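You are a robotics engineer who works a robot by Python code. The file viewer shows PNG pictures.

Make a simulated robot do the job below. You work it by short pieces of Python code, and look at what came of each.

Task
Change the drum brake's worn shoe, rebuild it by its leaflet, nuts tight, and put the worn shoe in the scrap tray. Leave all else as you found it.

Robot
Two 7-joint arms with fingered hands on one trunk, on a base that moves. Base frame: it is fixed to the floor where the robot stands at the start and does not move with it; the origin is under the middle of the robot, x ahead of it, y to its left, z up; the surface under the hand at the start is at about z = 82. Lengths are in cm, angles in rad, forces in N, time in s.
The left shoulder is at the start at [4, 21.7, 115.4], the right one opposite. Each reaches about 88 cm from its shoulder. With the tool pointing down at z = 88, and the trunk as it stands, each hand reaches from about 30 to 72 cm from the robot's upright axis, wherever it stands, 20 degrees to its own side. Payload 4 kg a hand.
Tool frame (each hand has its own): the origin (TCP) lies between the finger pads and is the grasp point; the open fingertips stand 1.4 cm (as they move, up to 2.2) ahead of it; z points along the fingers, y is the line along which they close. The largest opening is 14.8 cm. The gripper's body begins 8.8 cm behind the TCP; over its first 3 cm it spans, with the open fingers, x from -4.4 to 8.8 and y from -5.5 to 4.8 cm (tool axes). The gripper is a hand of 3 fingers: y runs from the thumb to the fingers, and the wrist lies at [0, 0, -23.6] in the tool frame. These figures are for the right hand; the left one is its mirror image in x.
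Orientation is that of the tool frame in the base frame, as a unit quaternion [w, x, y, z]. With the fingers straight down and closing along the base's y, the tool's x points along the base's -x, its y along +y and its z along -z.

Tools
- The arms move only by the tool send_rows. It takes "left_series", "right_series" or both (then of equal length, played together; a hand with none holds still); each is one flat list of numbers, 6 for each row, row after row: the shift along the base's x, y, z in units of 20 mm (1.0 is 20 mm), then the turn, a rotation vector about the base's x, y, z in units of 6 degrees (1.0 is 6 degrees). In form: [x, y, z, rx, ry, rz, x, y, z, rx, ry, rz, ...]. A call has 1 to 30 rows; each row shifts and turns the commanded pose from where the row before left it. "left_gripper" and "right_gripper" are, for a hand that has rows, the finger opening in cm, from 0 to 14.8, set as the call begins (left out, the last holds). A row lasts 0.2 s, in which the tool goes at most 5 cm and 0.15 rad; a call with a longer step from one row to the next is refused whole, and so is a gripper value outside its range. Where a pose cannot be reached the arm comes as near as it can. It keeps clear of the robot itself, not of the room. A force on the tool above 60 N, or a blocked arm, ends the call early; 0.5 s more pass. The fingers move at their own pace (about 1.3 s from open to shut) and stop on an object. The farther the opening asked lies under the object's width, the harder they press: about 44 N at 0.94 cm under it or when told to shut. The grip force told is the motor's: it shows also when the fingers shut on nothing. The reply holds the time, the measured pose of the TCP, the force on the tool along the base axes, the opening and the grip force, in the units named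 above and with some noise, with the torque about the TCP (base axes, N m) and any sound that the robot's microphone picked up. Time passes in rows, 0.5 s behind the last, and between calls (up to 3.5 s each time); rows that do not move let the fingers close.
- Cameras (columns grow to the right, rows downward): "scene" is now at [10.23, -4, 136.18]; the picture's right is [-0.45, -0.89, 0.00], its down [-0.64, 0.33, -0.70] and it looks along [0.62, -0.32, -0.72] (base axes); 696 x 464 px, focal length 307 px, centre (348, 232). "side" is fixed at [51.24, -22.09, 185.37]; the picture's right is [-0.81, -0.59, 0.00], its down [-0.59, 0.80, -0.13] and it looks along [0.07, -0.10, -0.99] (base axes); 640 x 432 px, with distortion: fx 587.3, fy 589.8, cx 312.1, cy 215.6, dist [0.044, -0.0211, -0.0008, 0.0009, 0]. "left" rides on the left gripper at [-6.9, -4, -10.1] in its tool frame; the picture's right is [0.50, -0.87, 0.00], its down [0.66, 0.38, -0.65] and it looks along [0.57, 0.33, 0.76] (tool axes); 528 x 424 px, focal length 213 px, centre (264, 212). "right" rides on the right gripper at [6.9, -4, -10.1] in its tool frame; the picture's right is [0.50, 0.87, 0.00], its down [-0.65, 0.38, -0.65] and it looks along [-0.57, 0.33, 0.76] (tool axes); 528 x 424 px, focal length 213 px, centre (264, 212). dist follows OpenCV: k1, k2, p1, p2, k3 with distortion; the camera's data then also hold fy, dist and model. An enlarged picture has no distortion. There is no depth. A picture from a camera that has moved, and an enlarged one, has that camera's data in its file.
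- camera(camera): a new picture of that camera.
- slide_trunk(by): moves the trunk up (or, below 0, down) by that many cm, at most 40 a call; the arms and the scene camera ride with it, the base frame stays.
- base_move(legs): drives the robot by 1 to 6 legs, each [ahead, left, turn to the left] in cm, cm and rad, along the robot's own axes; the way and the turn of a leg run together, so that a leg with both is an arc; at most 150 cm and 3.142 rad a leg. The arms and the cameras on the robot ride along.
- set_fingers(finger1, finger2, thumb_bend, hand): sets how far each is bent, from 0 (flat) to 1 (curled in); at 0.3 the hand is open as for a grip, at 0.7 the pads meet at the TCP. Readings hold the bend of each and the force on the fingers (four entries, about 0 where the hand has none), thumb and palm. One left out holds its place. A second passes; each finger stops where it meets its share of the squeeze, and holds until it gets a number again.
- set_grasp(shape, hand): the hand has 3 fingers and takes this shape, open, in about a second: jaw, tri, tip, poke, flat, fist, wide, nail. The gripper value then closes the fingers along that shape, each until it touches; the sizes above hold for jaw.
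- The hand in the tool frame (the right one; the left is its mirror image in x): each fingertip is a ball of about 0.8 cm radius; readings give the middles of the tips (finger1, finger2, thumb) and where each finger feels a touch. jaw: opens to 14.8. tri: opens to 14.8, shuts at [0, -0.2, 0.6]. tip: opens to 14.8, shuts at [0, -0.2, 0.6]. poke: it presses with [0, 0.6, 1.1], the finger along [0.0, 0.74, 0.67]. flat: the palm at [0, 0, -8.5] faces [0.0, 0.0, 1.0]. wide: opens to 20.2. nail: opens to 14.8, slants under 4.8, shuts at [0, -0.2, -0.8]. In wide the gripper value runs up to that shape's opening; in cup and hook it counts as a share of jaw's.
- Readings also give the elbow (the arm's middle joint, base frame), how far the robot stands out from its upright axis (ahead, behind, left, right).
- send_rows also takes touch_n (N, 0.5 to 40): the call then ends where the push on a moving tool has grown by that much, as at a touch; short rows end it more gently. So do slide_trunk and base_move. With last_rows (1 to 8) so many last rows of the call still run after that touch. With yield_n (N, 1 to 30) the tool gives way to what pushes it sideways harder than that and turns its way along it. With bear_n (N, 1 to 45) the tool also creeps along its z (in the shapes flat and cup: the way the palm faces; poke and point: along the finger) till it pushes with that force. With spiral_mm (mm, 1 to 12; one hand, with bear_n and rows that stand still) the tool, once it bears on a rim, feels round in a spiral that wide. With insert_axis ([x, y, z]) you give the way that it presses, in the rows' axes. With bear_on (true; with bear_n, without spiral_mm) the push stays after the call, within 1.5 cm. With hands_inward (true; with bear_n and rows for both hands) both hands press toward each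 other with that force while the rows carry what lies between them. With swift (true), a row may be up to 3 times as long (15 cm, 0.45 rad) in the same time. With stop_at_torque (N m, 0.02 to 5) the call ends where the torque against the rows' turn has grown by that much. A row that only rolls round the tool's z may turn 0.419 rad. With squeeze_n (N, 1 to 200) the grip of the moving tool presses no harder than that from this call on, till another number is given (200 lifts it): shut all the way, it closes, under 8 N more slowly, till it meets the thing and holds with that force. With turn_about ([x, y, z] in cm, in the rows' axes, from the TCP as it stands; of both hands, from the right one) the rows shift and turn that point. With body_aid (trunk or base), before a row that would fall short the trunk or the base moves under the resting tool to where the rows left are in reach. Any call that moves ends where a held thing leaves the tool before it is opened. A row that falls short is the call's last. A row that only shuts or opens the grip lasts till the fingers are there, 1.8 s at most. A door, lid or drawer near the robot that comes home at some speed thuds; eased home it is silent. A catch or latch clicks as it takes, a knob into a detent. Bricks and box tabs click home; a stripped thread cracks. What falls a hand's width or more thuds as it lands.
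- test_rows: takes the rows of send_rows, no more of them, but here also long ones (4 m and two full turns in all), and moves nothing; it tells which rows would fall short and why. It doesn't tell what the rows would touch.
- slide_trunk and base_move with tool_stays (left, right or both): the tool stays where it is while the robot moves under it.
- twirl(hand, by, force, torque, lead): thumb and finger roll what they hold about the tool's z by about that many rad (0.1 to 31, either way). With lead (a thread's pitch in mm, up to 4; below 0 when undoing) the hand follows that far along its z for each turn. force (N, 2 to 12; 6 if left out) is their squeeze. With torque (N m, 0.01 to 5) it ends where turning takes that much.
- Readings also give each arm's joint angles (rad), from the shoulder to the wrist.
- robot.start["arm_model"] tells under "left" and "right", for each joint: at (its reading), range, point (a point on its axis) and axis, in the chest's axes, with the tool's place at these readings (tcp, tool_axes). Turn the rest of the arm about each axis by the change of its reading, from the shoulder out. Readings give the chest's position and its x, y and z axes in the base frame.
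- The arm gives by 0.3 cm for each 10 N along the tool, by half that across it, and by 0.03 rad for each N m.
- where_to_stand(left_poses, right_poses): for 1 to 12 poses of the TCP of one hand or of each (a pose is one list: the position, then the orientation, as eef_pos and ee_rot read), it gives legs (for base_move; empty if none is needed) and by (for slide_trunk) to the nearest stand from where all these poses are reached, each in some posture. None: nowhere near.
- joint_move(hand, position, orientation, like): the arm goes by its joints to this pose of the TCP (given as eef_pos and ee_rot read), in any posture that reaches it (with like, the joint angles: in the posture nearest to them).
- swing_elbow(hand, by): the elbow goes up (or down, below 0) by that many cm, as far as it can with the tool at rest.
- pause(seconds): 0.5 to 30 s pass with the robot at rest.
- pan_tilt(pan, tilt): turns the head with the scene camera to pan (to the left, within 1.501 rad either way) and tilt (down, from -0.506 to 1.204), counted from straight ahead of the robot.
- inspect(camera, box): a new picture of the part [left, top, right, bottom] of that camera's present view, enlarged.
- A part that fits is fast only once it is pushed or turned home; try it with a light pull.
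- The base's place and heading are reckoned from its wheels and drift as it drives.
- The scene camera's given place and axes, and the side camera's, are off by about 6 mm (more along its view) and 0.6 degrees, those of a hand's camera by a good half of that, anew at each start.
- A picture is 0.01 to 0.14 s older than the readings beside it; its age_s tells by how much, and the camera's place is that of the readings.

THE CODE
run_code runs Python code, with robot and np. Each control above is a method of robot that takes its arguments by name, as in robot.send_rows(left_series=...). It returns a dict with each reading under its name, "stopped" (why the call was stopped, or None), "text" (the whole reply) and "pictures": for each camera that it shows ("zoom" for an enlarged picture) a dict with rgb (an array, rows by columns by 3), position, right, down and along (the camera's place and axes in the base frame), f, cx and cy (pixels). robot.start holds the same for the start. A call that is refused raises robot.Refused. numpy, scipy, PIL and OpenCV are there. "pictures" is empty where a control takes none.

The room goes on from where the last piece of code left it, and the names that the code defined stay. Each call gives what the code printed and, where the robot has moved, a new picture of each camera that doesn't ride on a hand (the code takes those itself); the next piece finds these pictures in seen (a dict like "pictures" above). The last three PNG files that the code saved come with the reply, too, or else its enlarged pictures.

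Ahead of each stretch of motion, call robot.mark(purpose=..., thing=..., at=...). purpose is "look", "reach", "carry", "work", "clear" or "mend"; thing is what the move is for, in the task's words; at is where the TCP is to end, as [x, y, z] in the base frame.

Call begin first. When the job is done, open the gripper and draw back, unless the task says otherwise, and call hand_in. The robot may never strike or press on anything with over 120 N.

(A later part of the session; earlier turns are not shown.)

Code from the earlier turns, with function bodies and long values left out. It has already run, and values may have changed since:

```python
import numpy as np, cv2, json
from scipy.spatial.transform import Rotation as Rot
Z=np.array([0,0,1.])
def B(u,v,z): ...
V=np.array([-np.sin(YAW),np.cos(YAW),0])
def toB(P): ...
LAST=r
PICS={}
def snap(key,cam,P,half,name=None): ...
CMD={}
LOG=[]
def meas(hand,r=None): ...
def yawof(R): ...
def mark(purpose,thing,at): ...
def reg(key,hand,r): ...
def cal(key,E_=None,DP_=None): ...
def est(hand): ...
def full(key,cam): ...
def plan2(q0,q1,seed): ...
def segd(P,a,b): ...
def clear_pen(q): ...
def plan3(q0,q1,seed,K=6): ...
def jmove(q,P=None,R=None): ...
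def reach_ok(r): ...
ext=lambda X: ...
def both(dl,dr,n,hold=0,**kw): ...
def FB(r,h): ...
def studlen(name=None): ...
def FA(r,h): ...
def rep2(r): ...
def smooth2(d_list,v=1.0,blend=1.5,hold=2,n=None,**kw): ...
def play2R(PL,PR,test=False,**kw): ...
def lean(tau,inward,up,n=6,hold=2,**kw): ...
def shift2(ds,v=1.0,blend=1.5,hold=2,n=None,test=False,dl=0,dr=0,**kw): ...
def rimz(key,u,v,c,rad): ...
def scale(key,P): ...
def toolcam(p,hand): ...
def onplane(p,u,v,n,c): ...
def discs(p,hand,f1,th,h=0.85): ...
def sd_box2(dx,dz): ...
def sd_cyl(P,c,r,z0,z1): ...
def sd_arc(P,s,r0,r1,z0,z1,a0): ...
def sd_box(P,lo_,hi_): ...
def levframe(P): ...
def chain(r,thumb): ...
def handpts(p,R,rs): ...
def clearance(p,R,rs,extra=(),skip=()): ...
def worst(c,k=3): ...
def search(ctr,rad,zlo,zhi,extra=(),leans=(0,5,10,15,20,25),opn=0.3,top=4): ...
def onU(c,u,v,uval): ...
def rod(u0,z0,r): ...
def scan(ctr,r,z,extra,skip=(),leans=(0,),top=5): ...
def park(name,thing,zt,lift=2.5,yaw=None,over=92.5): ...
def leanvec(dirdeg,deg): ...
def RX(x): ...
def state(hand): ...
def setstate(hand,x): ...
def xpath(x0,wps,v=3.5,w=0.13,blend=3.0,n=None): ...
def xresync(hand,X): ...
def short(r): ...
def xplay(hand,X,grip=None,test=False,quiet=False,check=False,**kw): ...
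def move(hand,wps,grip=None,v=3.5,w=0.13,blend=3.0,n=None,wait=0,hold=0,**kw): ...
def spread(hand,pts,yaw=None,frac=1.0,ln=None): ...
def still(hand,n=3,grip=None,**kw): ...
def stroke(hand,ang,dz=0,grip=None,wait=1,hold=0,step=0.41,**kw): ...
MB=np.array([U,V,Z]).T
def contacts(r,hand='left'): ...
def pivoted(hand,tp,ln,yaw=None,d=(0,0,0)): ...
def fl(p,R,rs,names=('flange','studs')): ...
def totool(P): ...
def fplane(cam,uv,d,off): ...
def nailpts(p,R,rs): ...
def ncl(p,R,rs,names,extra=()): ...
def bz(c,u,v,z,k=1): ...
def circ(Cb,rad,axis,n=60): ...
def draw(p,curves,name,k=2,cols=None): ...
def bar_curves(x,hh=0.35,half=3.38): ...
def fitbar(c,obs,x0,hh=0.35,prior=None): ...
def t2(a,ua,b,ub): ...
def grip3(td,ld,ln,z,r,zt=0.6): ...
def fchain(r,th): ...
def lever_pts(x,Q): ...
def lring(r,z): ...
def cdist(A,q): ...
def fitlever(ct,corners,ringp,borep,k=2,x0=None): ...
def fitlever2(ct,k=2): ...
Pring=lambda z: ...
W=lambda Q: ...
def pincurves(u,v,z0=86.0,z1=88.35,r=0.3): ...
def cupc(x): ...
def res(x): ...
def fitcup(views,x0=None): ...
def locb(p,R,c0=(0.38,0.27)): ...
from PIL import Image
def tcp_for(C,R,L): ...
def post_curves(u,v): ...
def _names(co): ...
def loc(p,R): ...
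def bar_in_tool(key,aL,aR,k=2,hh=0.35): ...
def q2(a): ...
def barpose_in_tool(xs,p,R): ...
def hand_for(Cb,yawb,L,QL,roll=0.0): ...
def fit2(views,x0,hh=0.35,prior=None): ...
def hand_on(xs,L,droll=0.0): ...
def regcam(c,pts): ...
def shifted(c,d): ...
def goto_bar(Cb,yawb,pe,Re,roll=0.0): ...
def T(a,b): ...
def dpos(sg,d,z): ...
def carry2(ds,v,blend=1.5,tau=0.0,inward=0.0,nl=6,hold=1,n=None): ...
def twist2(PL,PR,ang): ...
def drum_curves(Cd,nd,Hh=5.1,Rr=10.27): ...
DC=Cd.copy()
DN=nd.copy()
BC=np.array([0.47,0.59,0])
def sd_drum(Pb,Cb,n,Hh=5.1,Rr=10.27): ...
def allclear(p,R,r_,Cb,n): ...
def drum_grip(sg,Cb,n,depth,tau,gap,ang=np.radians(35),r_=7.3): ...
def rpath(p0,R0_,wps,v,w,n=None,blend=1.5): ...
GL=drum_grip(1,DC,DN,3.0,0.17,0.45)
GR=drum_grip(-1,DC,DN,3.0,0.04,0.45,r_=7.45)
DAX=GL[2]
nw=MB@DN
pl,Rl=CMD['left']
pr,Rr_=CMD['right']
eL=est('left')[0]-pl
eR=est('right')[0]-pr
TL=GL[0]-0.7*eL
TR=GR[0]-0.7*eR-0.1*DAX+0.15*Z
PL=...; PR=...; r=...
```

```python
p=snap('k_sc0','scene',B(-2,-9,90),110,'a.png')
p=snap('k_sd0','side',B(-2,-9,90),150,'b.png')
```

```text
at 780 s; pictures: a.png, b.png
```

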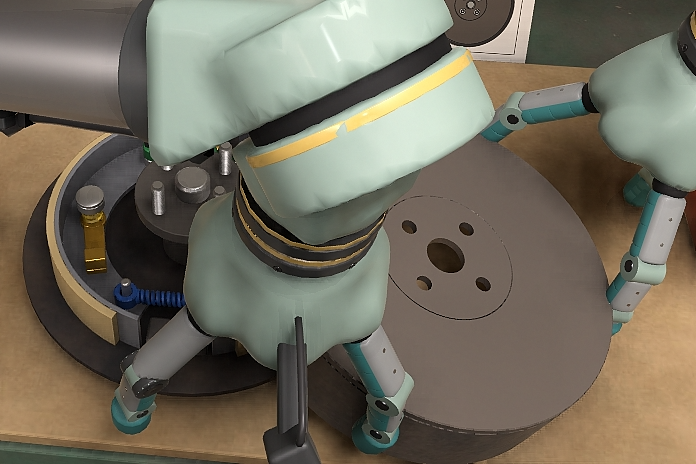

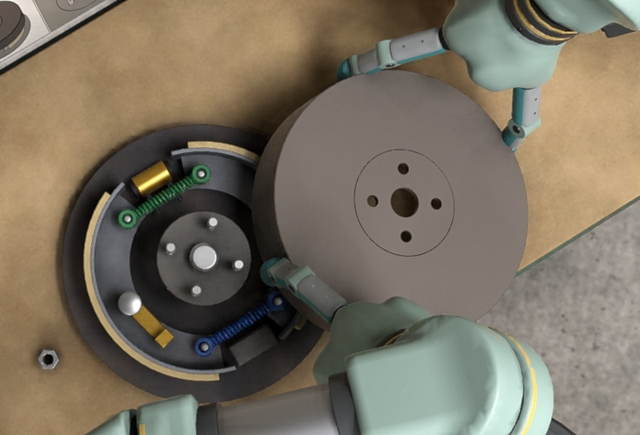

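```python
for i,r in enumerate(LOG):
    try:
        fl=np.linalg.norm(r['left_force']); fr=np.linalg.norm(r['right_force'])
    except Exception: continue
    if (fl>8 and fr>8) or (r.get('left_shape') not in ('jaw','tip','nail','tri')) and r['time_s']<260:
        pl,Rl=meas('left',r); pr,Rr=meas('right',r)
        print(i,r['time_s'],r['left_shape'],r['right_shape'],'zL',round(pl[2],2),'sep',round(np.linalg.norm(pl-pr),2),'tiltL',round(float(np.arccos(-Rl[2,2])),2),'tiltR',round(float(np.arccos(-Rr[2,2])),2),'FL',r['left_force'],'FR',r['right_force'],'bendR',r['right_bend'],'tipsR',r['right_fingertips'],'tz',[t[2] for t in r.get('right_touch') or [] if t],[t[2] for t in r.get('left_touch') or [] if t])
```

```text
72 232.4 fingers jaw zL 89.79 sep 27.41 tiltL 0.0 tiltR 0.0 FL [-0.4, 0.5, 0.5] FR [-0.1, 0.8, 0.8] bendR [0.35, 0.35, 0.35] tipsR [[6.22, 3.63, 0.56], [-6.23, 3.63, 0.64], [0.0, -7.31, 0.58]] tz [] []
73 233.9 fingers jaw zL 89.79 sep 27.41 tiltL 0.0 tiltR 0.0 FL [0.4, 0.0, 0.6] FR [0.2, 0.6, 0.3] bendR [0.35, 0.35, 0.35] tipsR [[6.22, 3.63, 0.56], [-6.23, 3.63, 0.64], [0.0, -7.31, 0.58]] tz [] []
74 236.8 fingers jaw zL 89.92 sep 26.09 tiltL 0.0 tiltR 0.0 FL [1.0, 0.8, 0.3] FR [0.2, -0.2, 0.2] bendR [0.35, 0.35, 0.35] tipsR [[6.22, 3.63, 0.56], [-6.23, 3.63, 0.64], [0.0, -7.31, 0.58]] tz [] []
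75 238.9 fingers jaw zL 90.01 sep 24.74 tiltL 0.0 tiltR 0.0 FL [1.2, 3.1, 0.0] FR [-2.0, -2.5, -0.3] bendR [0.35, 0.35, 0.35] tipsR [[6.22, 3.63, 0.56], [-6.42, 3.6, 0.66], [0.0, -7.31, 0.58]] tz [0.2, 0.23] [0.35, 0.21]
76 241.0 fingers jaw zL 89.92 sep 24.23 tiltL 0.0 tiltR 0.0 FL [4.0, 7.6, 0.5] FR [-6.3, -11.4, -1.1] bendR [0.35, 0.35, 0.35] tipsR [[6.26, 3.52, 0.61], [-6.34, 3.45, 0.66], [0.0, -7.31, 0.58]] tz [0.19, 0.16] [0.28, 0.35]
77 243.0 fingers jaw zL 90.02 sep 23.52 tiltL 0.0 tiltR 0.01 FL [6.6, 13.7, -0.1] FR [-9.0, -16.1, 0.4] bendR [0.35, 0.35, 0.35] tipsR [[6.42, 3.45, 0.61], [-6.3, 3.58, 0.6], [0.0, -7.31, 0.58]] tz [0.18, 0.3] [0.21, 0.09]
78 245.3 fingers jaw zL 90.8 sep 23.22 tiltL 0.0 tiltR 0.02 FL [4.7, 10.1, -1.0] FR [-7.8, -18.3, -8.0] bendR [0.34, 0.34, 0.35] tipsR [[6.34, 3.73, 0.61], [-6.47, 3.65, 0.62], [0.0, -7.31, 0.58]] tz [0.5, 0.45] [0.54, 0.6]
79 247.8 fingers jaw zL 89.05 sep 25.9 tiltL 0.0 tiltR 0.0 FL [1.0, 4.1, 2.1] FR [-0.1, -2.9, 1.5] bendR [0.36, 0.36, 0.35] tipsR [[5.96, 3.85, 0.73], [-6.04, 3.75, 0.69], [0.0, -7.31, 0.58]] tz [0.21, -0.14] [0.04, -0.01]
80 250.1 fingers jaw zL 89.07 sep 24.55 tiltL 0.0 tiltR 0.0 FL [6.1, 17.2, 3.9] FR [-5.2, -12.2, 1.0] bendR [0.35, 0.35, 0.35] tipsR [[6.4, 3.41, 0.64], [-6.4, 3.49, 0.58], [0.0, -7.31, 0.58]] tz [-0.22, -0.14] [-0.08, -0.09]
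81 252.2 fingers jaw zL 89.19 sep 24.0 tiltL 0.0 tiltR 0.0 FL [8.3, 23.3, 4.7] FR [-10.2, -22.5, 0.7] bendR [0.35, 0.35, 0.35] tipsR [[6.4, 3.41, 0.64], [-6.4, 3.49, 0.58], [0.0, -7.31, 0.58]] tz [-0.21, -0.1] [-0.24, -0.38]
82 254.1 fingers jaw zL 89.6 sep 24.08 tiltL 0.02 tiltR 0.02 FL [7.9, 19.7, -9.6] FR [-12.6, -23.9, -11.3] bendR [0.35, 0.35, 0.35] tipsR [[6.42, 3.58, 0.56], [-6.4, 3.6, 0.5], [0.0, -7.31, 0.58]] tz [-0.18, -0.21] [-0.06, -0.19]
83 255.9 fingers jaw zL 90.09 sep 23.69 tiltL 0.02 tiltR 0.03 FL [9.5, 25.2, -8.5] FR [-13.3, -26.1, -13.3] bendR [0.35, 0.35, 0.35] tipsR [[6.28, 3.6, 0.65], [-6.43, 3.58, 0.67], [0.0, -7.31, 0.58]] tz [-0.02, 0.0] [0.42, 0.45]
84 258.6 fingers jaw zL 88.88 sep 26.04 tiltL 0.0 tiltR 0.01 FL [2.4, 5.1, 2.1] FR [-4.9, -7.3, 3.7] bendR [0.35, 0.36, 0.34] tipsR [[5.99, 4.08, 0.57], [-5.96, 3.89, 0.69], [0.0, -7.31, 0.58]] tz [0.4, 0.43] [-0.08, -0.1]
85 261.3 fingers jaw zL 88.95 sep 23.02 tiltL 0.01 tiltR 0.0 FL [13.2, 35.9, 7.5] FR [-12.1, -28.5, 1.9] bendR [0.35, 0.35, 0.35] tipsR [[6.6, 3.26, 0.66], [-6.62, 3.23, 0.47], [0.0, -7.31, 0.58]] tz [-0.08, -0.33] [-0.76, -0.75]
86 263.0 fingers jaw zL 89.11 sep 22.89 tiltL 0.01 tiltR 0.0 FL [15.2, 38.2, 2.6] FR [-18.5, -42.5, 1.4] bendR [0.35, 0.35, 0.35] tipsR [[6.67, 3.29, 0.62], [-6.52, 3.28, 0.57], [0.0, -7.31, 0.58]] tz [-0.08, -0.14] [-0.67, -0.86]
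87 264.9 fingers jaw zL 89.77 sep 22.69 tiltL 0.02 tiltR 0.03 FL [12.8, 34.0, -9.2] FR [-15.9, -37.3, -13.7] bendR [0.35, 0.35, 0.35] tipsR [[6.67, 3.29, 0.62], [-6.46, 3.35, 0.59], [0.0, -7.31, 0.58]] tz [-0.33, 0.1] [0.04, -0.11]
88 266.8 fingers jaw zL 89.97 sep 21.69 tiltL 0.03 tiltR 0.02 FL [16.5, 41.8, -6.7] FR [-18.5, -42.2, -10.5] bendR [0.35, 0.35, 0.35] tipsR [[6.61, 2.96, 0.59], [-6.49, 3.2, 0.61], [0.0, -7.31, 0.58]] tz [-0.49, -0.02] [0.44, 0.11]
91 276.9 tip jaw zL 88.71 sep 24.18 tiltL 0.01 tiltR 0.01 FL [-1.8, 16.4, 0.0] FR [4.3, -15.6, 0.6] bendR [0.34, 0.35, 0.35] tipsR [[6.44, 3.47, 0.6], [-6.58, 3.39, 0.65], [0.0, -7.31, 0.58]] tz [-1.46, -0.3] [-0.42, -1.62]
92 279.4 tip jaw zL 88.59 sep 24.14 tiltL 0.01 tiltR 0.01 FL [-4.5, 36.6, 5.3] FR [5.1, -30.8, 0.5] bendR [0.35, 0.34, 0.35] tipsR [[6.51, 3.53, 0.53], [-6.51, 3.47, 0.65], [0.0, -7.31, 0.58]] tz [-1.45, -0.2] [-0.41, -1.6]
93 281.1 tip jaw zL 88.81 sep 24.11 tiltL 0.02 tiltR 0.02 FL [-7.2, 39.9, -0.5] FR [7.0, -38.6, 0.6] bendR [0.34, 0.35, 0.34] tipsR [[6.46, 3.42, 0.58], [-6.51, 3.47, 0.65], [0.0, -7.31, 0.58]] tz [-1.55, -0.21] [-0.38, -1.6]
94 283.1 tip jaw zL 89.64 sep 24.09 tiltL 0.04 tiltR 0.03 FL [-7.6, 35.8, -14.0] FR [7.7, -35.1, -13.9] bendR [0.35, 0.35, 0.35] tipsR [[6.43, 3.46, 0.57], [-6.51, 3.47, 0.65], [0.0, -7.31, 0.58]] tz [-0.08, -0.3] [-0.51, -0.16]
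95 285.0 tip jaw zL 89.82 sep 23.7 tiltL 0.04 tiltR 0.03 FL [-8.4, 38.3, -13.3] FR [8.2, -38.3, -14.2] bendR [0.35, 0.35, 0.35] tipsR [[6.41, 3.2, 0.7], [-6.49, 3.2, 0.67], [0.0, -7.31, 0.58]] tz [-0.2, -0.28] [-0.54, -0.39]
96 287.3 tip jaw zL 89.97 sep 22.85 tiltL 0.05 tiltR 0.05 FL [-9.4, 41.8, -13.4] FR [8.1, -38.3, -13.6] bendR [0.36, 0.36, 0.35] tipsR [[6.45, 2.85, 0.56], [-6.49, 2.88, 0.63], [0.0, -7.31, 0.58]] tz [-0.11, -0.15] [-0.14, -0.27]
97 291.2 tip jaw zL 96.78 sep 22.43 tiltL 0.05 tiltR 0.05 FL [-8.4, 38.6, -13.1] FR [6.8, -36.7, -13.4] bendR [0.35, 0.35, 0.34] tipsR [[6.85, 2.79, 0.55], [-6.82, 2.88, 0.52], [0.0, -7.31, 0.58]] tz [-0.12, 0.08] [-0.08, -0.22]
98 296.3 tip jaw zL 88.28 sep 21.76 tiltL 0.04 tiltR 0.05 FL [-7.4, 34.1, -12.9] FR [8.8, -34.8, -13.1] bendR [0.35, 0.35, 0.35] tipsR [[6.89, 2.58, 0.46], [-6.98, 2.55, 0.44], [0.0, -7.31, 0.58]] tz [-0.04, 0.13] [0.05, -0.26]
99 298.5 tip jaw zL 87.36 sep 22.0 tiltL 0.06 tiltR 0.06 FL [-7.2, 37.0, 1.2] FR [7.9, -37.2, 3.3] bendR [0.34, 0.35, 0.35] tipsR [[6.99, 2.68, 0.43], [-6.85, 2.62, 0.55], [0.0, -7.31, 0.58]] tz [-0.02, 0.05] [-0.01, -0.3]
304 758.0 nail jaw zL 86.57 sep 23.23 tiltL 0.01 tiltR 0.01 FL [-3.7, 31.0, 3.3] FR [2.8, -30.5, -2.0] bendR [0.34, 0.34, 0.34] tipsR [[6.92, 3.09, 0.47], [-6.7, 3.13, 0.6], [0.04, -7.46, 0.63]] tz [-1.64, -0.67] [-0.71, -1.65]
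305 759.7 nail jaw zL 86.81 sep 23.12 tiltL 0.01 tiltR 0.01 FL [-5.3, 45.6, 4.0] FR [5.1, -44.2, -1.1] bendR [0.34, 0.34, 0.34] tipsR [[6.92, 3.09, 0.47], [-6.81, 3.2, 0.55], [0.0, -7.59, 0.63]] tz [-1.64, -0.65] [-0.77, -1.74]
306 762.0 nail jaw zL 87.82 sep 22.83 tiltL 0.04 tiltR 0.03 FL [-6.9, 37.2, -14.2] FR [7.5, -38.0, -12.2] bendR [0.34, 0.34, 0.34] tipsR [[6.91, 3.03, 0.55], [-6.81, 3.2, 0.55], [0.0, -7.59, 0.63]] tz [-0.74, -0.41] [-0.42, -0.69]
307 764.3 nail jaw zL 90.66 sep 21.78 tiltL 0.05 tiltR 0.05 FL [-8.7, 39.5, -14.4] FR [8.5, -39.7, -12.5] bendR [0.35, 0.35, 0.35] tipsR [[7.08, 2.66, 0.45], [-6.83, 2.78, 0.56], [0.0, -7.59, 0.63]] tz [-0.74, -0.29] [-0.3, -0.47]
311 779.6 nail jaw zL 89.93 sep 24.21 tiltL 0.2 tiltR 0.29 FL [-1.2, 12.6, 3.9] FR [2.8, -13.7, -1.9] bendR [0.34, 0.34, 0.35] tipsR [[6.61, 3.42, 0.6], [-6.65, 3.38, 0.62], [0.0, -7.59, 0.63]] tz [-1.62, -2.26] [-1.96, 0.72]
at 780 s; pictures: none, as the robot has not moved
```

```python
for i in (307,308,309): print(LOG[i]['text'][:700],'\n')
F=handpts(np.zeros(3),np.eye(3),[7.4]*3)
print(np.round(F[0][::3],2))
print(DC,DN,BC)
for h in ('left','right'):
    p,R=meas(h); print(h,allclear(p,R,7.4,DC,DN))
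```

```text
time_s: 764.3
left_eef_pos: [36.37, -36.72, 90.66]
left_ee_rot: [0.026, 0.993, 0.118, -0.006]
left_force: [-8.7, 39.5, -14.4]
left_wrist_torque: [0.12, 0.27, 0.02]
left_grip_width: 12.88
left_gripper_force: 0.1
left_shape: nail
left_bend: [0.36, 0.36, 0.35]
left_finger forces: [23.7, 24.5, 0.1, 0.0, 0.0, 0.0]
left_fingertips: [[-6.78, 2.27, 0.58], [6.78, 2.56, 0.62], [-0.02, -7.33, 0.56]]
left_touch: [[-6.57, 2.84, -0.3], [6.53, 3.08, -0.47], -]
left_joint angles: [1.267, 0.059, -1.258, 1.892, -2.737, 2.417, 3.016]
left_elbow: [47.57, -11.52, 105.52]
right_eef_pos: [41.38, -57.92, 90.8]
right_ee_rot: [0.002, -0.109, 0.994, 0.026]
right_force: [8.5, -39.7, -12.5]
right_wrist_torque: [-0.09, - 

time_s: 771.0
left_eef_pos: [49.91, -19.79, 93.56]
left_ee_rot: [0.047, 0.993, 0.109, 0.003]
left_force: [-0.2, 0.3, -0.2]
left_wrist_torque: [-0.02, 0.0, -0.01]
left_grip_width: 13.07
left_gripper_force: 0.0
left_shape: nail
left_bend: [0.35, 0.35, 0.35]
left_finger forces: [0.0, 0.1, 0.0, 0.0, 0.1, 0.1]
left_fingertips: [[-6.36, 3.58, 0.63], [6.3, 3.53, 0.7], [-0.02, -7.33, 0.56]]
left_joint angles: [1.288, 0.623, -1.105, 2.047, -2.557, 2.344, 2.663]
left_elbow: [50.73, 8.58, 107.77]
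right_eef_pos: [53.98, -37.43, 93.85]
right_ee_rot: [-0.011, -0.107, 0.993, 0.039]
right_force: [0.5, -2.2, 3.3]
right_wrist_torque: [0.12, 0.26, 0.07]
right_grip_width: 13.31
right_gripper_force: 0.0
right_sh 

time_s: 775.1
left_eef_pos: [39.2, -27.63, 93.28]
left_ee_rot: [-0.004, 0.989, 0.106, 0.099]
left_force: [0.1, 0.8, -0.3]
left_wrist_torque: [-0.01, -0.02, -0.01]
left_grip_width: 13.08
left_gripper_force: 0.0
left_shape: nail
left_bend: [0.35, 0.35, 0.35]
left_finger forces: [0.1, 0.0, 0.0, 0.0, 0.0, 0.0]
left_fingertips: [[-6.36, 3.58, 0.63], [6.3, 3.53, 0.7], [-0.02, -7.33, 0.56]]
left_joint angles: [1.419, 0.22, -1.356, 2.173, -2.763, 2.562, 3.04]
left_elbow: [50.47, -6.36, 110.37]
right_eef_pos: [45.43, -53.56, 89.36]
right_ee_rot: [0.086, -0.114, 0.983, 0.111]
right_force: [0.2, -0.3, -0.7]
right_wrist_torque: [0.01, -0.02, 0.02]
right_grip_width: 13.28
right_gripper_force: 0.0
right_s 

[[-6.41  3.7   0.6 ]
 [-6.47  3.74 -0.46]
 [-6.53  3.77 -1.53]
 [-6.4   3.7  -2.8 ]
 [-6.17  3.56 -4.18]
 [-5.6   3.24 -5.7 ]
 [-4.36  2.52 -7.5 ]]
[ -3.897 -14.43   91.045] [-0.071 -0.251  0.965] [0.47 0.59 0.  ]
left {'drum': [-0.58, -0.62, 7.83], 'board': 3.93, 'tray': 26.03, 'brake': ('flange', 1.3, 1), 'shelf': 26.17}
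right {'drum': [-0.44, -0.48, 7.91], 'board': 0.43, 'tray': 2.12, 'brake': ('plate', 7.67, 0), 'shelf': 5.75}
at 780 s; pictures: none, as the robot has not moved
```

```python
def rigid2(path,taus,base=None):
    """path: list of (Q,t) rigid world motions x->Q x+t ; taus: list of (dl,dr) extra outward lean"""
    out={}
    for j,h in enumerate(('left','right')):
        p,R=(base or CMD)[h]; yt=np.mean([t[1] for t in LAST[h+'_fingertips'][:2]]); cl=np.array([0,yt+0.3,0.6]); c=p+R@cl; out[h]=[]
        for (Q,t),tt in zip(path,taus):
            Rn=Q@R@Rot.from_rotvec([-tt[j],0,0]).as_matrix(); out[h].append((Q@c+t-Rn@cl,Rn))
    return out['left'],out['right']
def sync2():
    for h in ('left','right'): CMD[h]=meas(h)
def ease(n):
    w=np.ones(n); w[0]=.45; w[1]=.8; w[-1]=.35; w[-2]=.7; return np.cumsum(w)/w.sum()
nw=MB@DN; nw/=np.linalg.norm(nw); rv=Rot.align_vectors([Z],[nw])[0].as_rotvec(); Ph=B(-0.84,-3.6,88.8)
tow=B(0.47,0.59,88.8)-Ph; tow/=np.linalg.norm(tow)
def levelpath(n=14,up=1.0):
    path=[];taus=[]
    for f in ease(n):
        Q=Rot.from_rotvec(rv*f).as_matrix(); t=Ph-Q@Ph+0.2*tow*f+Z*up*max(0,(f-0.45)/0.55)
        path.append((Q,t)); taus.append((0,0.21*min(1,f/0.5)))
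    return path,taus
sync2()
PL0,PR0=rigid2([(np.eye(3),np.zeros(3))]*5,[(0.08*f,0) for f in (.25,.5,.75,1,1)])
path,taus=levelpath()
PL,PR=rigid2(path,taus,{'left':PL0[-1],'right':PR0[-1]})
for i in range(0,len(path)):
    Q,t=path[i]; Cb=toB(Q@B(*DC)+t); nb=MB.T@Q@nw
    a=allclear(*PL[i],7.4,Cb,nb); b=allclear(*PR[i],7.4,Cb,nb)
    print(i,Cb,a['board'],a['brake'],'|',b['board'],b['tray'],b['shelf'])
play2R(PL0+PL,PR0+PR,test=True)
print(PL[-1][1][:,2],PR[-1][1][:,2],toB(PL[-1][0]),toB(PR[-1][0]))
```

```text
0 [ -3.889 -14.402  91.154] 4.04 ('flange', 1.29, 1) | 0.48 2.13 5.47
1 [ -3.874 -14.349  91.346] 4.19 ('flange', 1.25, 1) | 0.57 2.16 4.98
2 [ -3.853 -14.278  91.585] 4.15 ('flange', 1.2, 1) | 0.69 2.21 4.39
3 [ -3.832 -14.203  91.823] 4.12 ('flange', 1.16, 1) | 0.81 2.26 3.82
4 [ -3.808 -14.122  92.06 ] 4.08 ('flange', 1.11, 1) | 0.92 2.32 3.27
5 [ -3.784 -14.037  92.295] 4.04 ('flange', 1.06, 1) | 1.04 2.39 2.76
6 [ -3.758 -13.947  92.635] 4.11 ('flange', 1.05, 1) | 1.3 2.51 2.19
7 [ -3.731 -13.852  93.014] 4.22 ('flange', 1.05, 1) | 1.92 2.73 1.59
8 [ -3.702 -13.753  93.392] 4.33 ('flange', 1.07, 1) | 2.55 2.94 1.02
9 [ -3.672 -13.648  93.768] 4.44 ('flange', 1.11, 1) | 3.18 3.13 0.48
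10 [ -3.64  -13.539  94.142] 4.56 ('flange', 1.16, 1) | 3.8 3.3 -0.03
11 [ -3.608 -13.426  94.514] 4.67 ('studs', 1.2, 1) | 4.43 3.53 -0.49
12 [ -3.584 -13.343  94.773] 4.75 ('studs', 1.17, 1) | 4.87 3.75 -0.78
13 [ -3.572 -13.301  94.902] 4.79 ('studs', 1.15, 1) | 5.09 3.87 -0.92
19 every row is in reach
[ 0.052 -0.249 -0.967] [-0.062  0.239 -0.969] [-10.534  -3.517  91.427] [  3.429 -23.279  91.679]
at 780 s; pictures: scene, side
```

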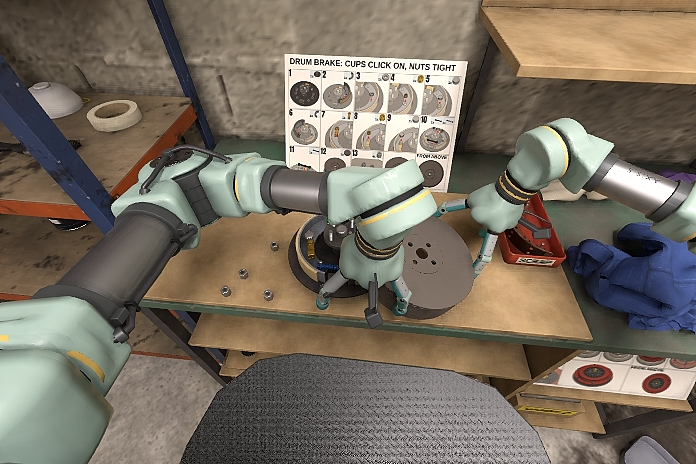

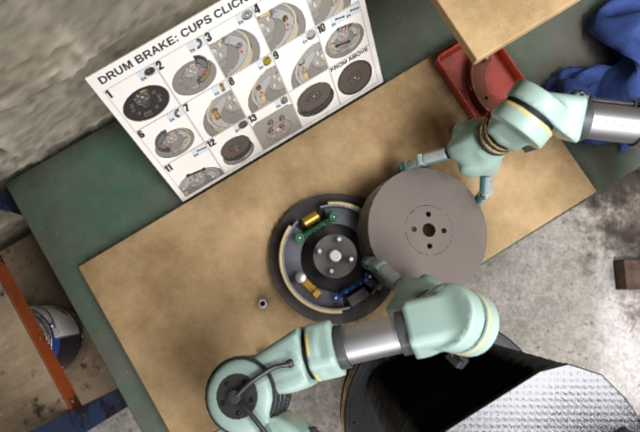

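```python
Pf=B(-3.2,-2.4,90)
def sstep(x): x=min(max(x,0),1); return x*x*(3-2*x)
def levelpath(n=16,up=1.4,tw=np.radians(-12),dr=0.19):
    path=[];taus=[]
    for f in ease(n):
        Q=Rot.from_rotvec(rv*f).as_matrix(); t=Ph-Q@Ph+0.15*tow*min(1,f/0.3)+Z*up*min(1,0.7*f/0.35,0.7+0.3*(f-0.35)/0.65)
        g=min(max((f-0.3)/0.7,0),1); Q2=Rot.from_rotvec([0,0,tw*g]).as_matrix(); t2_=Pf-Q2@Pf
        path.append((Q2@Q,Q2@t+t2_)); taus.append((0,dr*min(1,f/0.4)))
    return path,taus
path,taus=levelpath()
PL,PR=rigid2(path,taus,{'left':PL0[-1],'right':PR0[-1]})
for i in range(0,len(path)):
    Q,t=path[i]; Cb=toB(Q@B(*DC)+t); nb=MB.T@Q@nw
    a=allclear(*PL[i],7.4,Cb,nb); b=allclear(*PR[i],7.4,Cb,nb)
    fl=np.array([toB(x) for x in circ((0.47,0.59,90.25),3.55,(0,0,1))]); cu=np.array([toB(x) for x in circ((0.46,-6.0,88.65),0.9,(0,0,1))])
    print(i,Cb,a['board'],a['brake'],'|',b['board'],b['tray'],b['shelf'],'| flange',round(sd_drum(fl,Cb,nb).min(),2),'cup',round(sd_drum(cu,Cb,nb).min(),2))
r=play2R(PL0+PL,PR0+PR,test=True)
print(toB(PL[-1][0]),toB(PR[-1][0]),yawof(PL[-1][1]),yawof(PR[-1][1]))
```

```text
0 [ -3.888 -14.397  91.226] 4.12 ('flange', 1.3, 1) | 0.55 2.15 5.44 | flange 1.15 cup -0.49
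1 [ -3.87  -14.336  91.549] 4.43 ('flange', 1.3, 1) | 0.75 2.22 4.9 | flange 1.07 cup -0.31
2 [ -3.846 -14.256  91.951] 4.61 ('flange', 1.32, 1) | 1.0 2.33 4.23 | flange 0.97 cup -0.07
3 [ -3.821 -14.173  92.352] 4.77 ('flange', 1.35, 1) | 1.26 2.46 3.59 | flange 0.88 cup 0.17
4 [ -3.796 -14.086  92.752] 4.93 ('flange', 1.41, 1) | 1.51 2.6 2.95 | flange 0.8 cup 0.41
5 [ -4.013 -14.013  93.114] 5.06 ('flange', 1.5, 1) | 1.73 2.5 2.79 | flange 0.82 cup 0.64
6 [ -4.236 -13.934  93.361] 5.07 ('flange', 1.51, 1) | 2.02 2.41 2.8 | flange 0.86 cup 0.76
7 [ -4.455 -13.846  93.607] 5.09 ('studs', 1.5, 1) | 2.48 2.36 2.89 | flange 0.9 cup 0.87
8 [ -4.669 -13.752  93.852] 5.1 ('studs', 1.48, 1) | 2.93 2.32 3.04 | flange 0.95 cup 0.98
9 [ -4.879 -13.649  94.095] 5.11 ('studs', 1.44, 1) | 3.39 2.27 3.22 | flange 0.99 cup 1.08
10 [ -5.083 -13.54   94.337] 5.13 ('studs', 1.41, 1) | 3.85 2.26 3.45 | flange 1.03 cup 1.18
11 [ -5.283 -13.424  94.578] 5.14 ('studs', 1.38, 1) | 4.31 2.35 3.7 | flange 1.07 cup 1.28
12 [ -5.476 -13.301  94.817] 5.16 ('studs', 1.35, 1) | 4.76 2.52 3.97 | flange 1.11 cup 1.37
13 [ -5.664 -13.172  95.054] 5.17 ('studs', 1.31, 1) | 5.22 2.76 4.26 | flange 1.15 cup 1.46
14 [ -5.792 -13.077  95.22 ] 5.18 ('studs', 1.29, 1) | 5.55 2.96 4.46 | flange 1.18 cup 1.52
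15 [ -5.855 -13.029  95.302] 5.19 ('studs', 1.28, 1) | 5.71 3.07 4.57 | flange 1.2 cup 1.55
21 every row is in reach
[-10.631  -2.012  91.827] [ -1.079 -24.25   92.154] -3.1225508410999625 0.01290855770607336
at 780 s; pictures: scene, side
```

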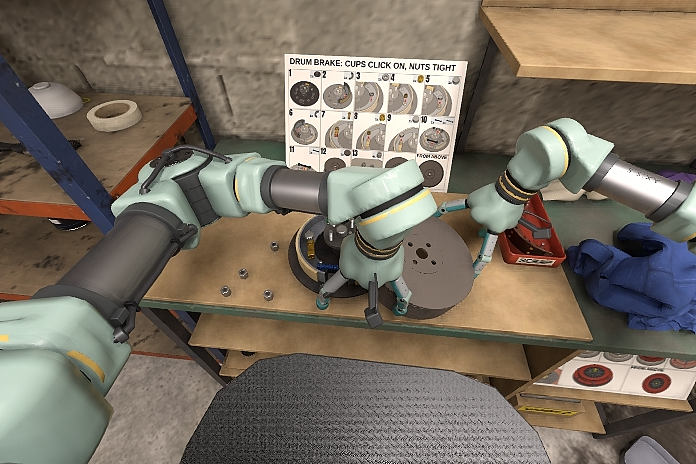

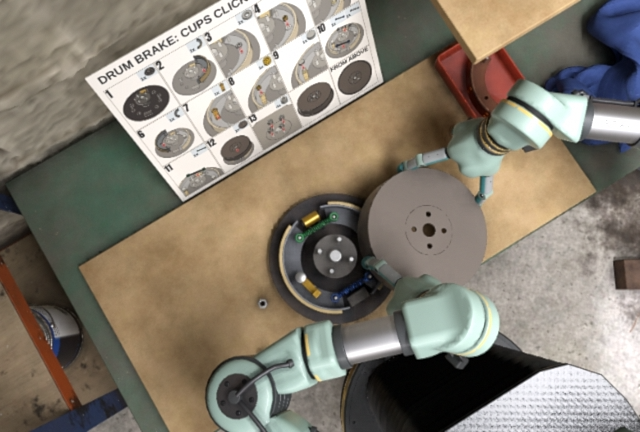

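```python
mark('mend','drum',PL0[-1][0])
try:
    r=play2R(PL0,PR0,bear_n=45,hands_inward=True)
    print(r['text'][:600]); rep2(r)
except robot.Refused as e: print('refused',e)
```

```text
time_s: 781.1
left_eef_pos: [39.93, -29.08, 89.82]
left_ee_rot: [0.022, 0.99, 0.099, 0.1]
left_force: [-7.8, 38.4, 10.4]
left_wrist_torque: [-0.41, -0.27, -0.37]
left_grip_width: 12.84
left_gripper_force: 0.0
left_shape: nail
left_bend: [0.36, 0.36, 0.36]
left_finger forces: [22.5, 17.4, 0.1, 0.0, 0.0, 0.1]
left_fingertips: [[-6.55, 2.91, 0.7], [6.41, 2.75, 0.58], [-0.02, -7.33, 0.56]]
left_touch: [[-6.47, 3.86, -1.94], [6.4, 3.29, 0.91], -]
left_joint angles: [1.33, 0.234, -1.386, 2.147, -2.843, 2.461, 3.035]
left_elbow: [49.89, -5.74, 107.25]
left hand out of reach, approached as far as the 
left B [-10.554  -4.496  89.82 ] yaw -2.936 tilt [ 0.202 -0.024] F(t,a,z) [ 0.919 39.173 10.4  ] T [-0.41, -0.27, -0.37] ff [22.5, 17.4] tips [[-6.55, 2.91, 0.7], [6.41, 2.75, 0.58]] touch z [-1.94, 0.91]
right B [  3.172 -23.231  86.74 ] yaw 0.198 tilt [0.147 0.241] F(t,a,z) [ -1.451 -39.257  -5.2  ] T [0.76, 0.19, 0.23] ff [19.6, 19.4] tips [[6.61, 3.03, 0.57], [-6.59, 3.21, 0.59]] touch z [-1.65, -2.2]
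781.1 None ['left hand out of reach, approached as far as the arm can: row 4 (row 4: joint 5, 7 at its end (1 is at the shoulder); short by 0.1 cm and 0.017 rad)']
at 781 s; pictures: scene, side
```

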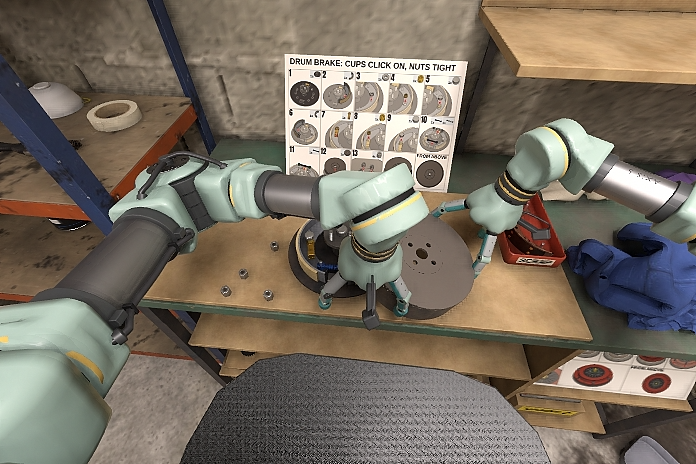

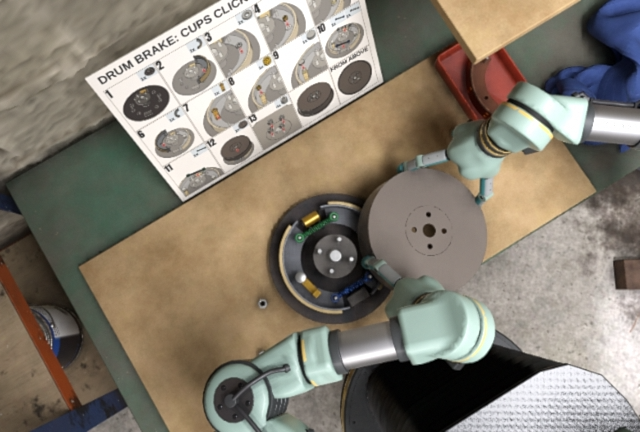

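```python
print(LAST['text'])
sync2()
for j in robot.start['arm_model']['left'] if isinstance(robot.start['arm_model']['left'],list) else [robot.start['arm_model']['left']]: print(j)
path,taus=levelpath()
PL,PR=rigid2(path,taus)
r=play2R(PL,PR,test=True)
axw=CMD['left'][0]-CMD['right'][0]; axw/=np.linalg.norm(axw)
for e in (0.3,0.6,1.0):
    r=play2R([(p-axw*e,R) for p,R in PL],[(p+axw*e,R) for p,R in PR],test=True)
```

```text
time_s: 781.1
left_eef_pos: [39.93, -29.08, 89.82]
left_ee_rot: [0.022, 0.99, 0.099, 0.1]
left_force: [-7.8, 38.4, 10.4]
left_wrist_torque: [-0.41, -0.27, -0.37]
left_grip_width: 12.84
left_gripper_force: 0.0
left_shape: nail
left_bend: [0.36, 0.36, 0.36]
left_finger forces: [22.5, 17.4, 0.1, 0.0, 0.0, 0.1]
left_fingertips: [[-6.55, 2.91, 0.7], [6.41, 2.75, 0.58], [-0.02, -7.33, 0.56]]
left_touch: [[-6.47, 3.86, -1.94], [6.4, 3.29, 0.91], -]
left_joint angles: [1.33, 0.234, -1.386, 2.147, -2.843, 2.461, 3.035]
left_elbow: [49.89, -5.74, 107.25]
left hand out of reach, approached as far as the arm can: row 4 (row 4: joint 5, 7 at its end (1 is at the shoulder); short by 0.1 cm and 0.017 rad)
right_eef_pos: [45.57, -51.61, 86.74]
right_ee_rot: [0.087, -0.108, 0.984, 0.113]
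right_force: [7.3, -38.6, -5.2]
right_wrist_torque: [0.76, 0.19, 0.23]
right_grip_width: 13.18
right_gripper_force: 0.1
right_shape: jaw
right_bend: [0.35, 0.35, 0.35]
right_finger forces: [19.6, 19.4, 0.0, 0.1, 0.0, 0.0]
right_fingertips: [[6.61, 3.03, 0.57], [-6.59, 3.21, 0.59], [0.0, -7.59, 0.63]]
right_touch: [[6.39, 3.83, -1.65], [-6.3, 3.77, -2.2], -]
right_joint angles: [1.346, 0.737, -1.401, 1.686, -2.082, 1.614, 1.391]
right_elbow: [16.21, -68.64, 109.25]
left joints allow a turn about the tool's z of: [6.283, 0.0]
right joints allow a turn about the tool's z of: [2.094, -4.538]
trunk travel left (down, up): [-32.3, 18.2]
robot x, y, heading: [3.11, -15.69, -0.402]
stands out: [58.5, 27.6, 34.0, 51.3]
chest position: [3.7, -15.81, 115.0]
chest axes: [[0.922, -0.3872, -0.0043], [0.3872, 0.922, 0.001], [0.0036, -0.0026, 1.0]]
head pan, tilt: [0.12, 0.848]
{'at': [1.9806, 0.13404, -1.52402, 1.51337, -1.87937, 2.08305, -0.86376], 'range': [[-1.15192, 2.96706], [-0.40143, 2.56563], [-2.56563, 2.56563], [0.03491, 2.51327], [-2.86234, 2.86234], [-2.86234, 2.86234], [-3.00197, 3.00197]], 'point': [[3.44, 14.76, 0.08], [3.44, 21.77, 0.08], [13.38, 23.24, 4.45], [36.88, 23.69, 14.95], [40.96, 15.55, 17.2], [43.89, -2.97, 19.47], [43.94, -2.98, 13.97]], 'axis': [[0.0, -1.0, 0.001], [-0.4029, 0.0009, 0.9153], [-0.907, -0.134, -0.3991], [0.4082, -0.0472, -0.9117], [-0.1552, 0.9805, -0.1202], [0.5573, 0.6601, 0.5038], [-0.0083, 0.0016, 1.0]], 'slides': [False, False, False, False, False, False, False], 'tcp': [44.09, -3.01, -4.1], 'tool_axes': [[-1.0, -0.0015, -0.0083], [-0.0015, 1.0, -0.0017], [0.0083, -0.0016, -1.0]]}
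16 every row is in reach
16 every row is in reach
16 every row is in reach
16 every row is in reach
at 781 s; pictures: scene, side
```

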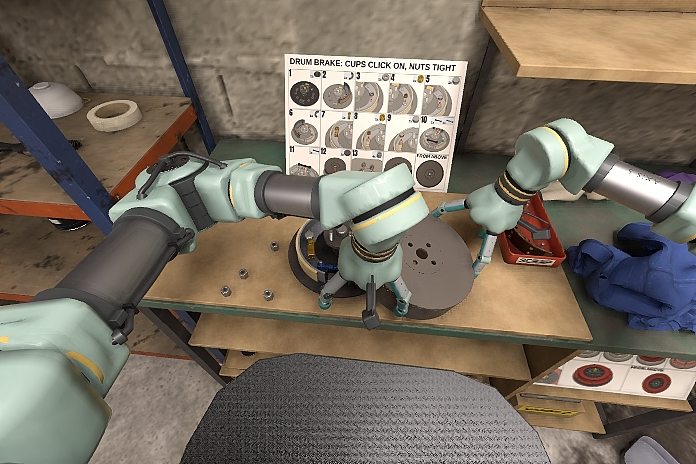

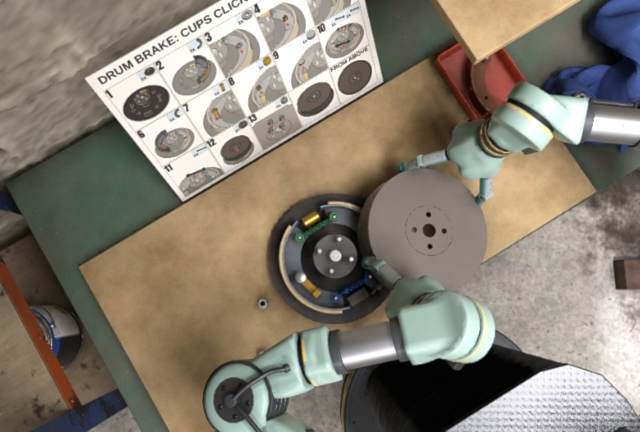

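```python
def indrum(r,Cb,nb):
    Cw=B(*Cb); n_=MB@nb; n_=n_/np.linalg.norm(n_)
    for h in ('left','right'):
        p,R=meas(h,r)
        for nm,L in (('tip',r[h+'_fingertips'][:2]),('touch',(r.get(h+'_touch') or [None,None])[:2])):
            o=[]
            for t in L:
                if not t: o.append(None); continue
                d=p+R@np.array(t)-Cw; a=d@n_; o.append((round(float(np.linalg.norm(d-a*n_)),2),round(float(-a),2)))
            print(h,nm,'(r,depth)',o)
        print(h,'tau',round(float(np.arcsin(np.clip(R[:,1]@n_,-1,1))),3),'roll',round(float(R[:,0]@n_),3))
indrum(LOG[-2],DC,DN); print(); indrum(LAST,DC,DN)
am=robot.start['arm_model']['left']
def fk(q,am):
    p=np.array(am['tcp'],float); R=np.array(am['tool_axes'],float).T
    for j in range(6,-1,-1):
        Q=Rot.from_rotvec(np.array(am['axis'][j])/np.linalg.norm(am['axis'][j])*(q[j]-am['at'][j])).as_matrix(); c=np.array(am['point'][j])
        p=c+Q@(p-c); R=Q@R
    Cp=np.array(LAST['chest position']); Ca=np.array(LAST['chest axes']).T
    return Cp+Ca@p,Ca@R
q=np.array(LAST['left_joint angles']); p,R=fk(q,am); print(p,CMD['left'][0],Rot.from_matrix(R@CMD['left'][1].T).as_rotvec())
def jac(q):
    p0,R0_=fk(q,am); J=np.zeros((6,7))
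    for j in range(7):
        d=np.zeros(7); d[j]=1e-4; p1,R1=fk(q+d,am); J[:,j]=np.r_[(p1-p0)/20,Rot.from_matrix(R1@R0_.T).as_rotvec()]/1e-4
    return J
prev=CMD['left']; qq=q.copy()
for pp,RR in PL:
    d=np.r_[(pp-prev[0])/20,Rot.from_matrix(RR@prev[1].T).as_rotvec()]; qq=qq+np.linalg.pinv(jac(qq))@d; prev=(pp,RR); print(np.round(qq,3))
w,vv=np.linalg.eigh(jac(q).T@jac(q)); print('null',np.round(vv[:,0],2))
print('inward 1cm',np.round(np.linalg.pinv(jac(q))@np.r_[-axw/20,0,0,0],3))
```

```text
left tip (r,depth) [(10.91, 3.17), (10.79, 3.22)]
left touch (r,depth) [(10.45, 0.5), (10.35, 3.29)]
left tau 0.177 roll -0.006
right tip (r,depth) [(10.93, 2.85), (11.03, 2.97)]
right touch (r,depth) [(10.21, 0.61), (10.39, 0.07)]
right tau 0.039 roll 0.008

left tip (r,depth) [(10.95, 3.15), (10.73, 3.18)]
left touch (r,depth) [(10.64, 0.37), (10.24, 3.38)]
left tau 0.234 roll -0.008
right tip (r,depth) [(10.9, 2.87), (10.93, 2.95)]
right touch (r,depth) [(10.19, 0.62), (10.4, 0.14)]
right tau 0.038 roll 0.005
[ 39.603 -28.887  89.96 ] [ 39.93 -29.08  89.82] [-0.005 -0.003 -0.002]
[ 1.327  0.239 -1.377  2.15  -2.84   2.458  3.034]
[ 1.322  0.247 -1.361  2.156 -2.833  2.453  3.032]
[ 1.315  0.258 -1.342  2.162 -2.825  2.447  3.029]
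[ 1.308  0.268 -1.322  2.168 -2.817  2.441  3.026]
[ 1.3    0.279 -1.302  2.174 -2.809  2.435  3.023]
[ 1.292  0.294 -1.281  2.185 -2.794  2.421  3.005]
[ 1.28   0.31  -1.261  2.195 -2.78   2.404  2.986]
[ 1.269  0.326 -1.241  2.203 -2.765  2.388  2.966]
[ 1.257  0.342 -1.221  2.21  -2.748  2.371  2.946]
[ 1.245  0.357 -1.201  2.215 -2.731  2.354  2.924]
[ 1.233  0.372 -1.18   2.219 -2.712  2.337  2.902]
[ 1.22   0.387 -1.159  2.222 -2.692  2.32   2.879]
[ 1.208  0.401 -1.138  2.223 -2.672  2.303  2.855]
[ 1.196  0.415 -1.117  2.223 -2.65   2.286  2.83 ]
[ 1.188  0.424 -1.103  2.222 -2.634  2.275  2.812]
[ 1.184  0.429 -1.096  2.221 -2.626  2.269  2.803]
null [-0.24 -0.04  0.26  0.   -0.54  0.56 -0.52]
inward 1cm [-0.    -0.019 -0.002 -0.037 -0.002 -0.012 -0.01 ]
at 781 s; pictures: none, as the robot has not moved
```

```python
def levelpath(n=16,up=1.4,tw=np.radians(-12),dr=0.2):
    path=[];taus=[]
    for f in ease(n):
        Q=Rot.from_rotvec(rv*f).as_matrix(); t=Ph-Q@Ph+0.15*tow*min(1,f/0.3)+Z*up*min(1,0.7*f/0.35,0.7+0.3*(f-0.35)/0.65)
        g=f**1.6; Q2=Rot.from_rotvec([0,0,tw*g]).as_matrix(); t2_=Pf-Q2@Pf
        path.append((Q2@Q,Q2@t+t2_)); taus.append((0,dr*min(1,f/0.4)))
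    return path,taus
path,taus=levelpath()
PL,PR=rigid2(path,taus)
mark('mend','drum',PL[-1][0])
r=play2R(PL,PR,bear_n=45,hands_inward=True)
rep2(r); print('plan',toB(PL[-1][0]),toB(PR[-1][0]))
Q,t=path[-1]; Cb1=toB(Q@B(*DC)+t); print(Cb1); indrum(r,Cb1,np.array([0,0,1.]))
sc=snap('k_sc1','scene',B(-4,-9,93),110); sd=snap('k_sd1','side',B(-4,-9,93),150)
draw(cal('k_sc1'),drum_curves(Cb1,np.array([0,0,1.])),'a.png',k=1); draw(cal('k_sd1'),drum_curves(Cb1,np.array([0,0,1.])),'b.png',k=1)
```

```text
left B [-9.672 -3.056 90.88 ] yaw -3.112 tilt [-0.016 -0.215] F(t,a,z) [ 10.206  41.674 -13.7  ] T [0.01, -0.03, -0.04] ff [24.5, 23.3] tips [[-7.05, 2.19, 0.49], [7.14, 2.57, 0.53]] touch z [-0.18, 0.51]
right B [ -1.777 -22.613  91.67 ] yaw -0.002 tilt [0.    0.215] F(t,a,z) [ -2.132 -34.59  -14.7  ] T [-0.31, 0.07, -0.22] ff [19.5, 22.8] tips [[7.09, 2.74, 0.43], [-7.28, 2.41, 0.38]] touch z [0.31, 0.22]
785.0 None []
plan [-10.574  -2.447  92.1  ] [ -1.182 -23.924  92.159]
[ -5.855 -13.029  95.302]
left tip (r,depth) [(10.64, 4.27), (11.12, 4.56)]
left touch (r,depth) [(10.15, 3.5), (10.63, 4.43)]
left tau 0.216 roll -0.023
right tip (r,depth) [(10.31, 3.46), (10.92, 3.49)]
right touch (r,depth) [(9.88, 3.24), (10.46, 3.22)]
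right tau 0.216 roll 0.0
at 785 s; pictures: scene, side, a.png, b.png
```

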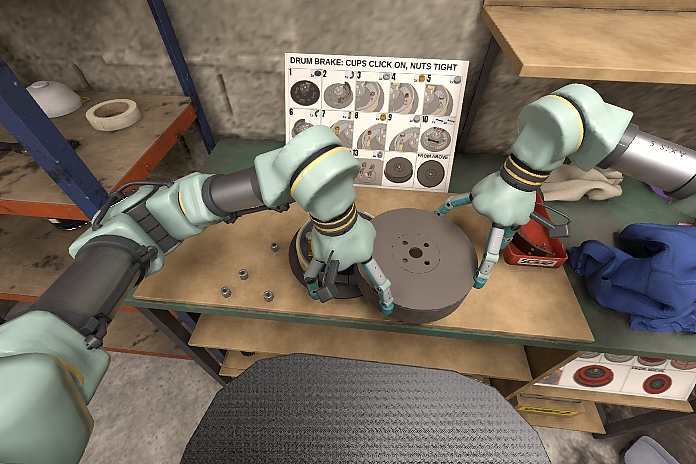

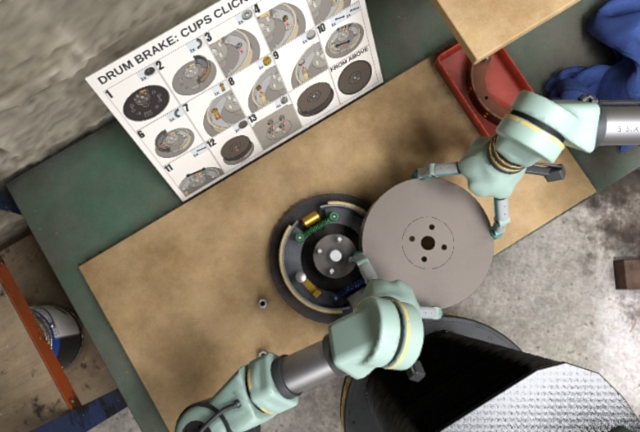

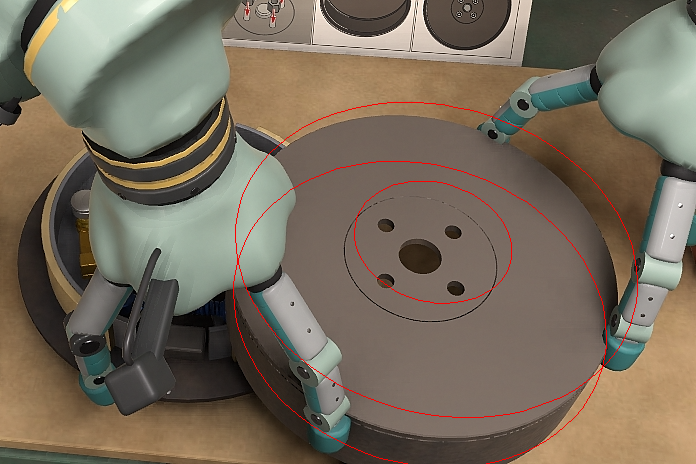

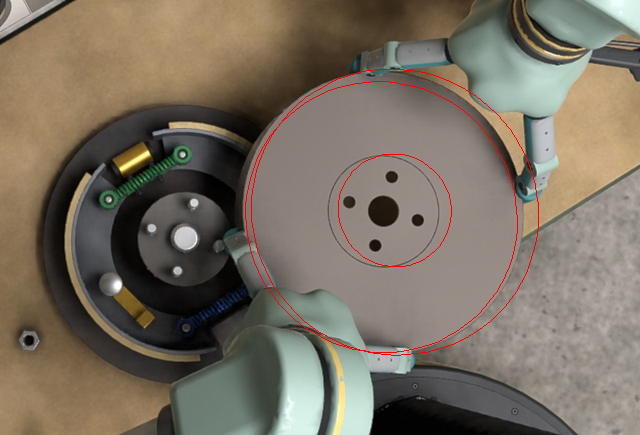

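```python
sc=cal('k_sc1'); sd=cal('k_sd1')
prs=[((420,256),(384,211)),((386,225),(349,202)),((453,232),(392,177)),((456,288),(418,220)),((386,281),(375,245))]
X=[]
for a,b in prs:
    x,e=t2(sc,a,sd,b); X.append(x); print(x,e)
X=np.array(X)
print(LAST['left_force'],LAST['right_force'])
contacts(LAST,'left'); contacts(LAST,'right')
Image.fromarray(PICS['k_sc1']['rgb']).resize((1392,928),Image.LANCZOS).save('a.png')
Image.fromarray(PICS['k_sd1']['rgb']).resize((1280,870),Image.LANCZOS).save('b.png')
p=full('k_l1','left'); Image.fromarray(p['rgb']).resize((1056,848),Image.LANCZOS).save('c.png')
```

```text
[ -5.57 -12.71  93.43] [0.01, 0.01]
[ -3.68 -10.89  93.53] [0.02, 0.02]
[ -3.78 -14.56  93.49] [0.0, 0.0]
[ -7.43 -14.5   93.32] [0.01, 0.01]
[ -7.32 -10.85  93.29] [0.02, 0.02]
[0.7, 42.9, -13.7] [5.6, -34.2, -14.7]
t 785.0 tcp [-9.672 -3.056 90.88 ] mF [0.7, 42.9, -13.7] ff [24.5, 23.3, 0.0, 0.0, 0.0, 0.0] bend [0.35, 0.34, 0.35] w 13.12 
   tip [-15.209  -7.961  91.036] touch [-14.797  -8.23   91.806] dir [ 0.412 -0.269  0.771] below -57
   tip [-2.082 -2.567 90.747] touch [-2.088 -3.088 90.877] dir [-0.007 -0.522  0.13 ] below -14
   tip [-12.584   3.353  88.762] 
t 785.0 tcp [ -1.777 -22.613  91.67 ] mF [5.6, -34.2, -14.7] ff [19.5, 22.8, 0.0, 0.0, 0.0, 0.0] bend [0.33, 0.33, 0.34] w 13.38 
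   tip [ -9.388 -22.71   91.84 ] touch [ -9.415 -22.243  92.06 ] dir [-0.027  0.467  0.22 ] below -25
   tip [  4.055 -17.622  91.815] touch [  3.705 -17.263  92.081] dir [-0.35   0.358  0.266] below -28
   tip [  0.956 -29.358  89.425]
at 785 s; pictures: a.png, b.png, c.png
```

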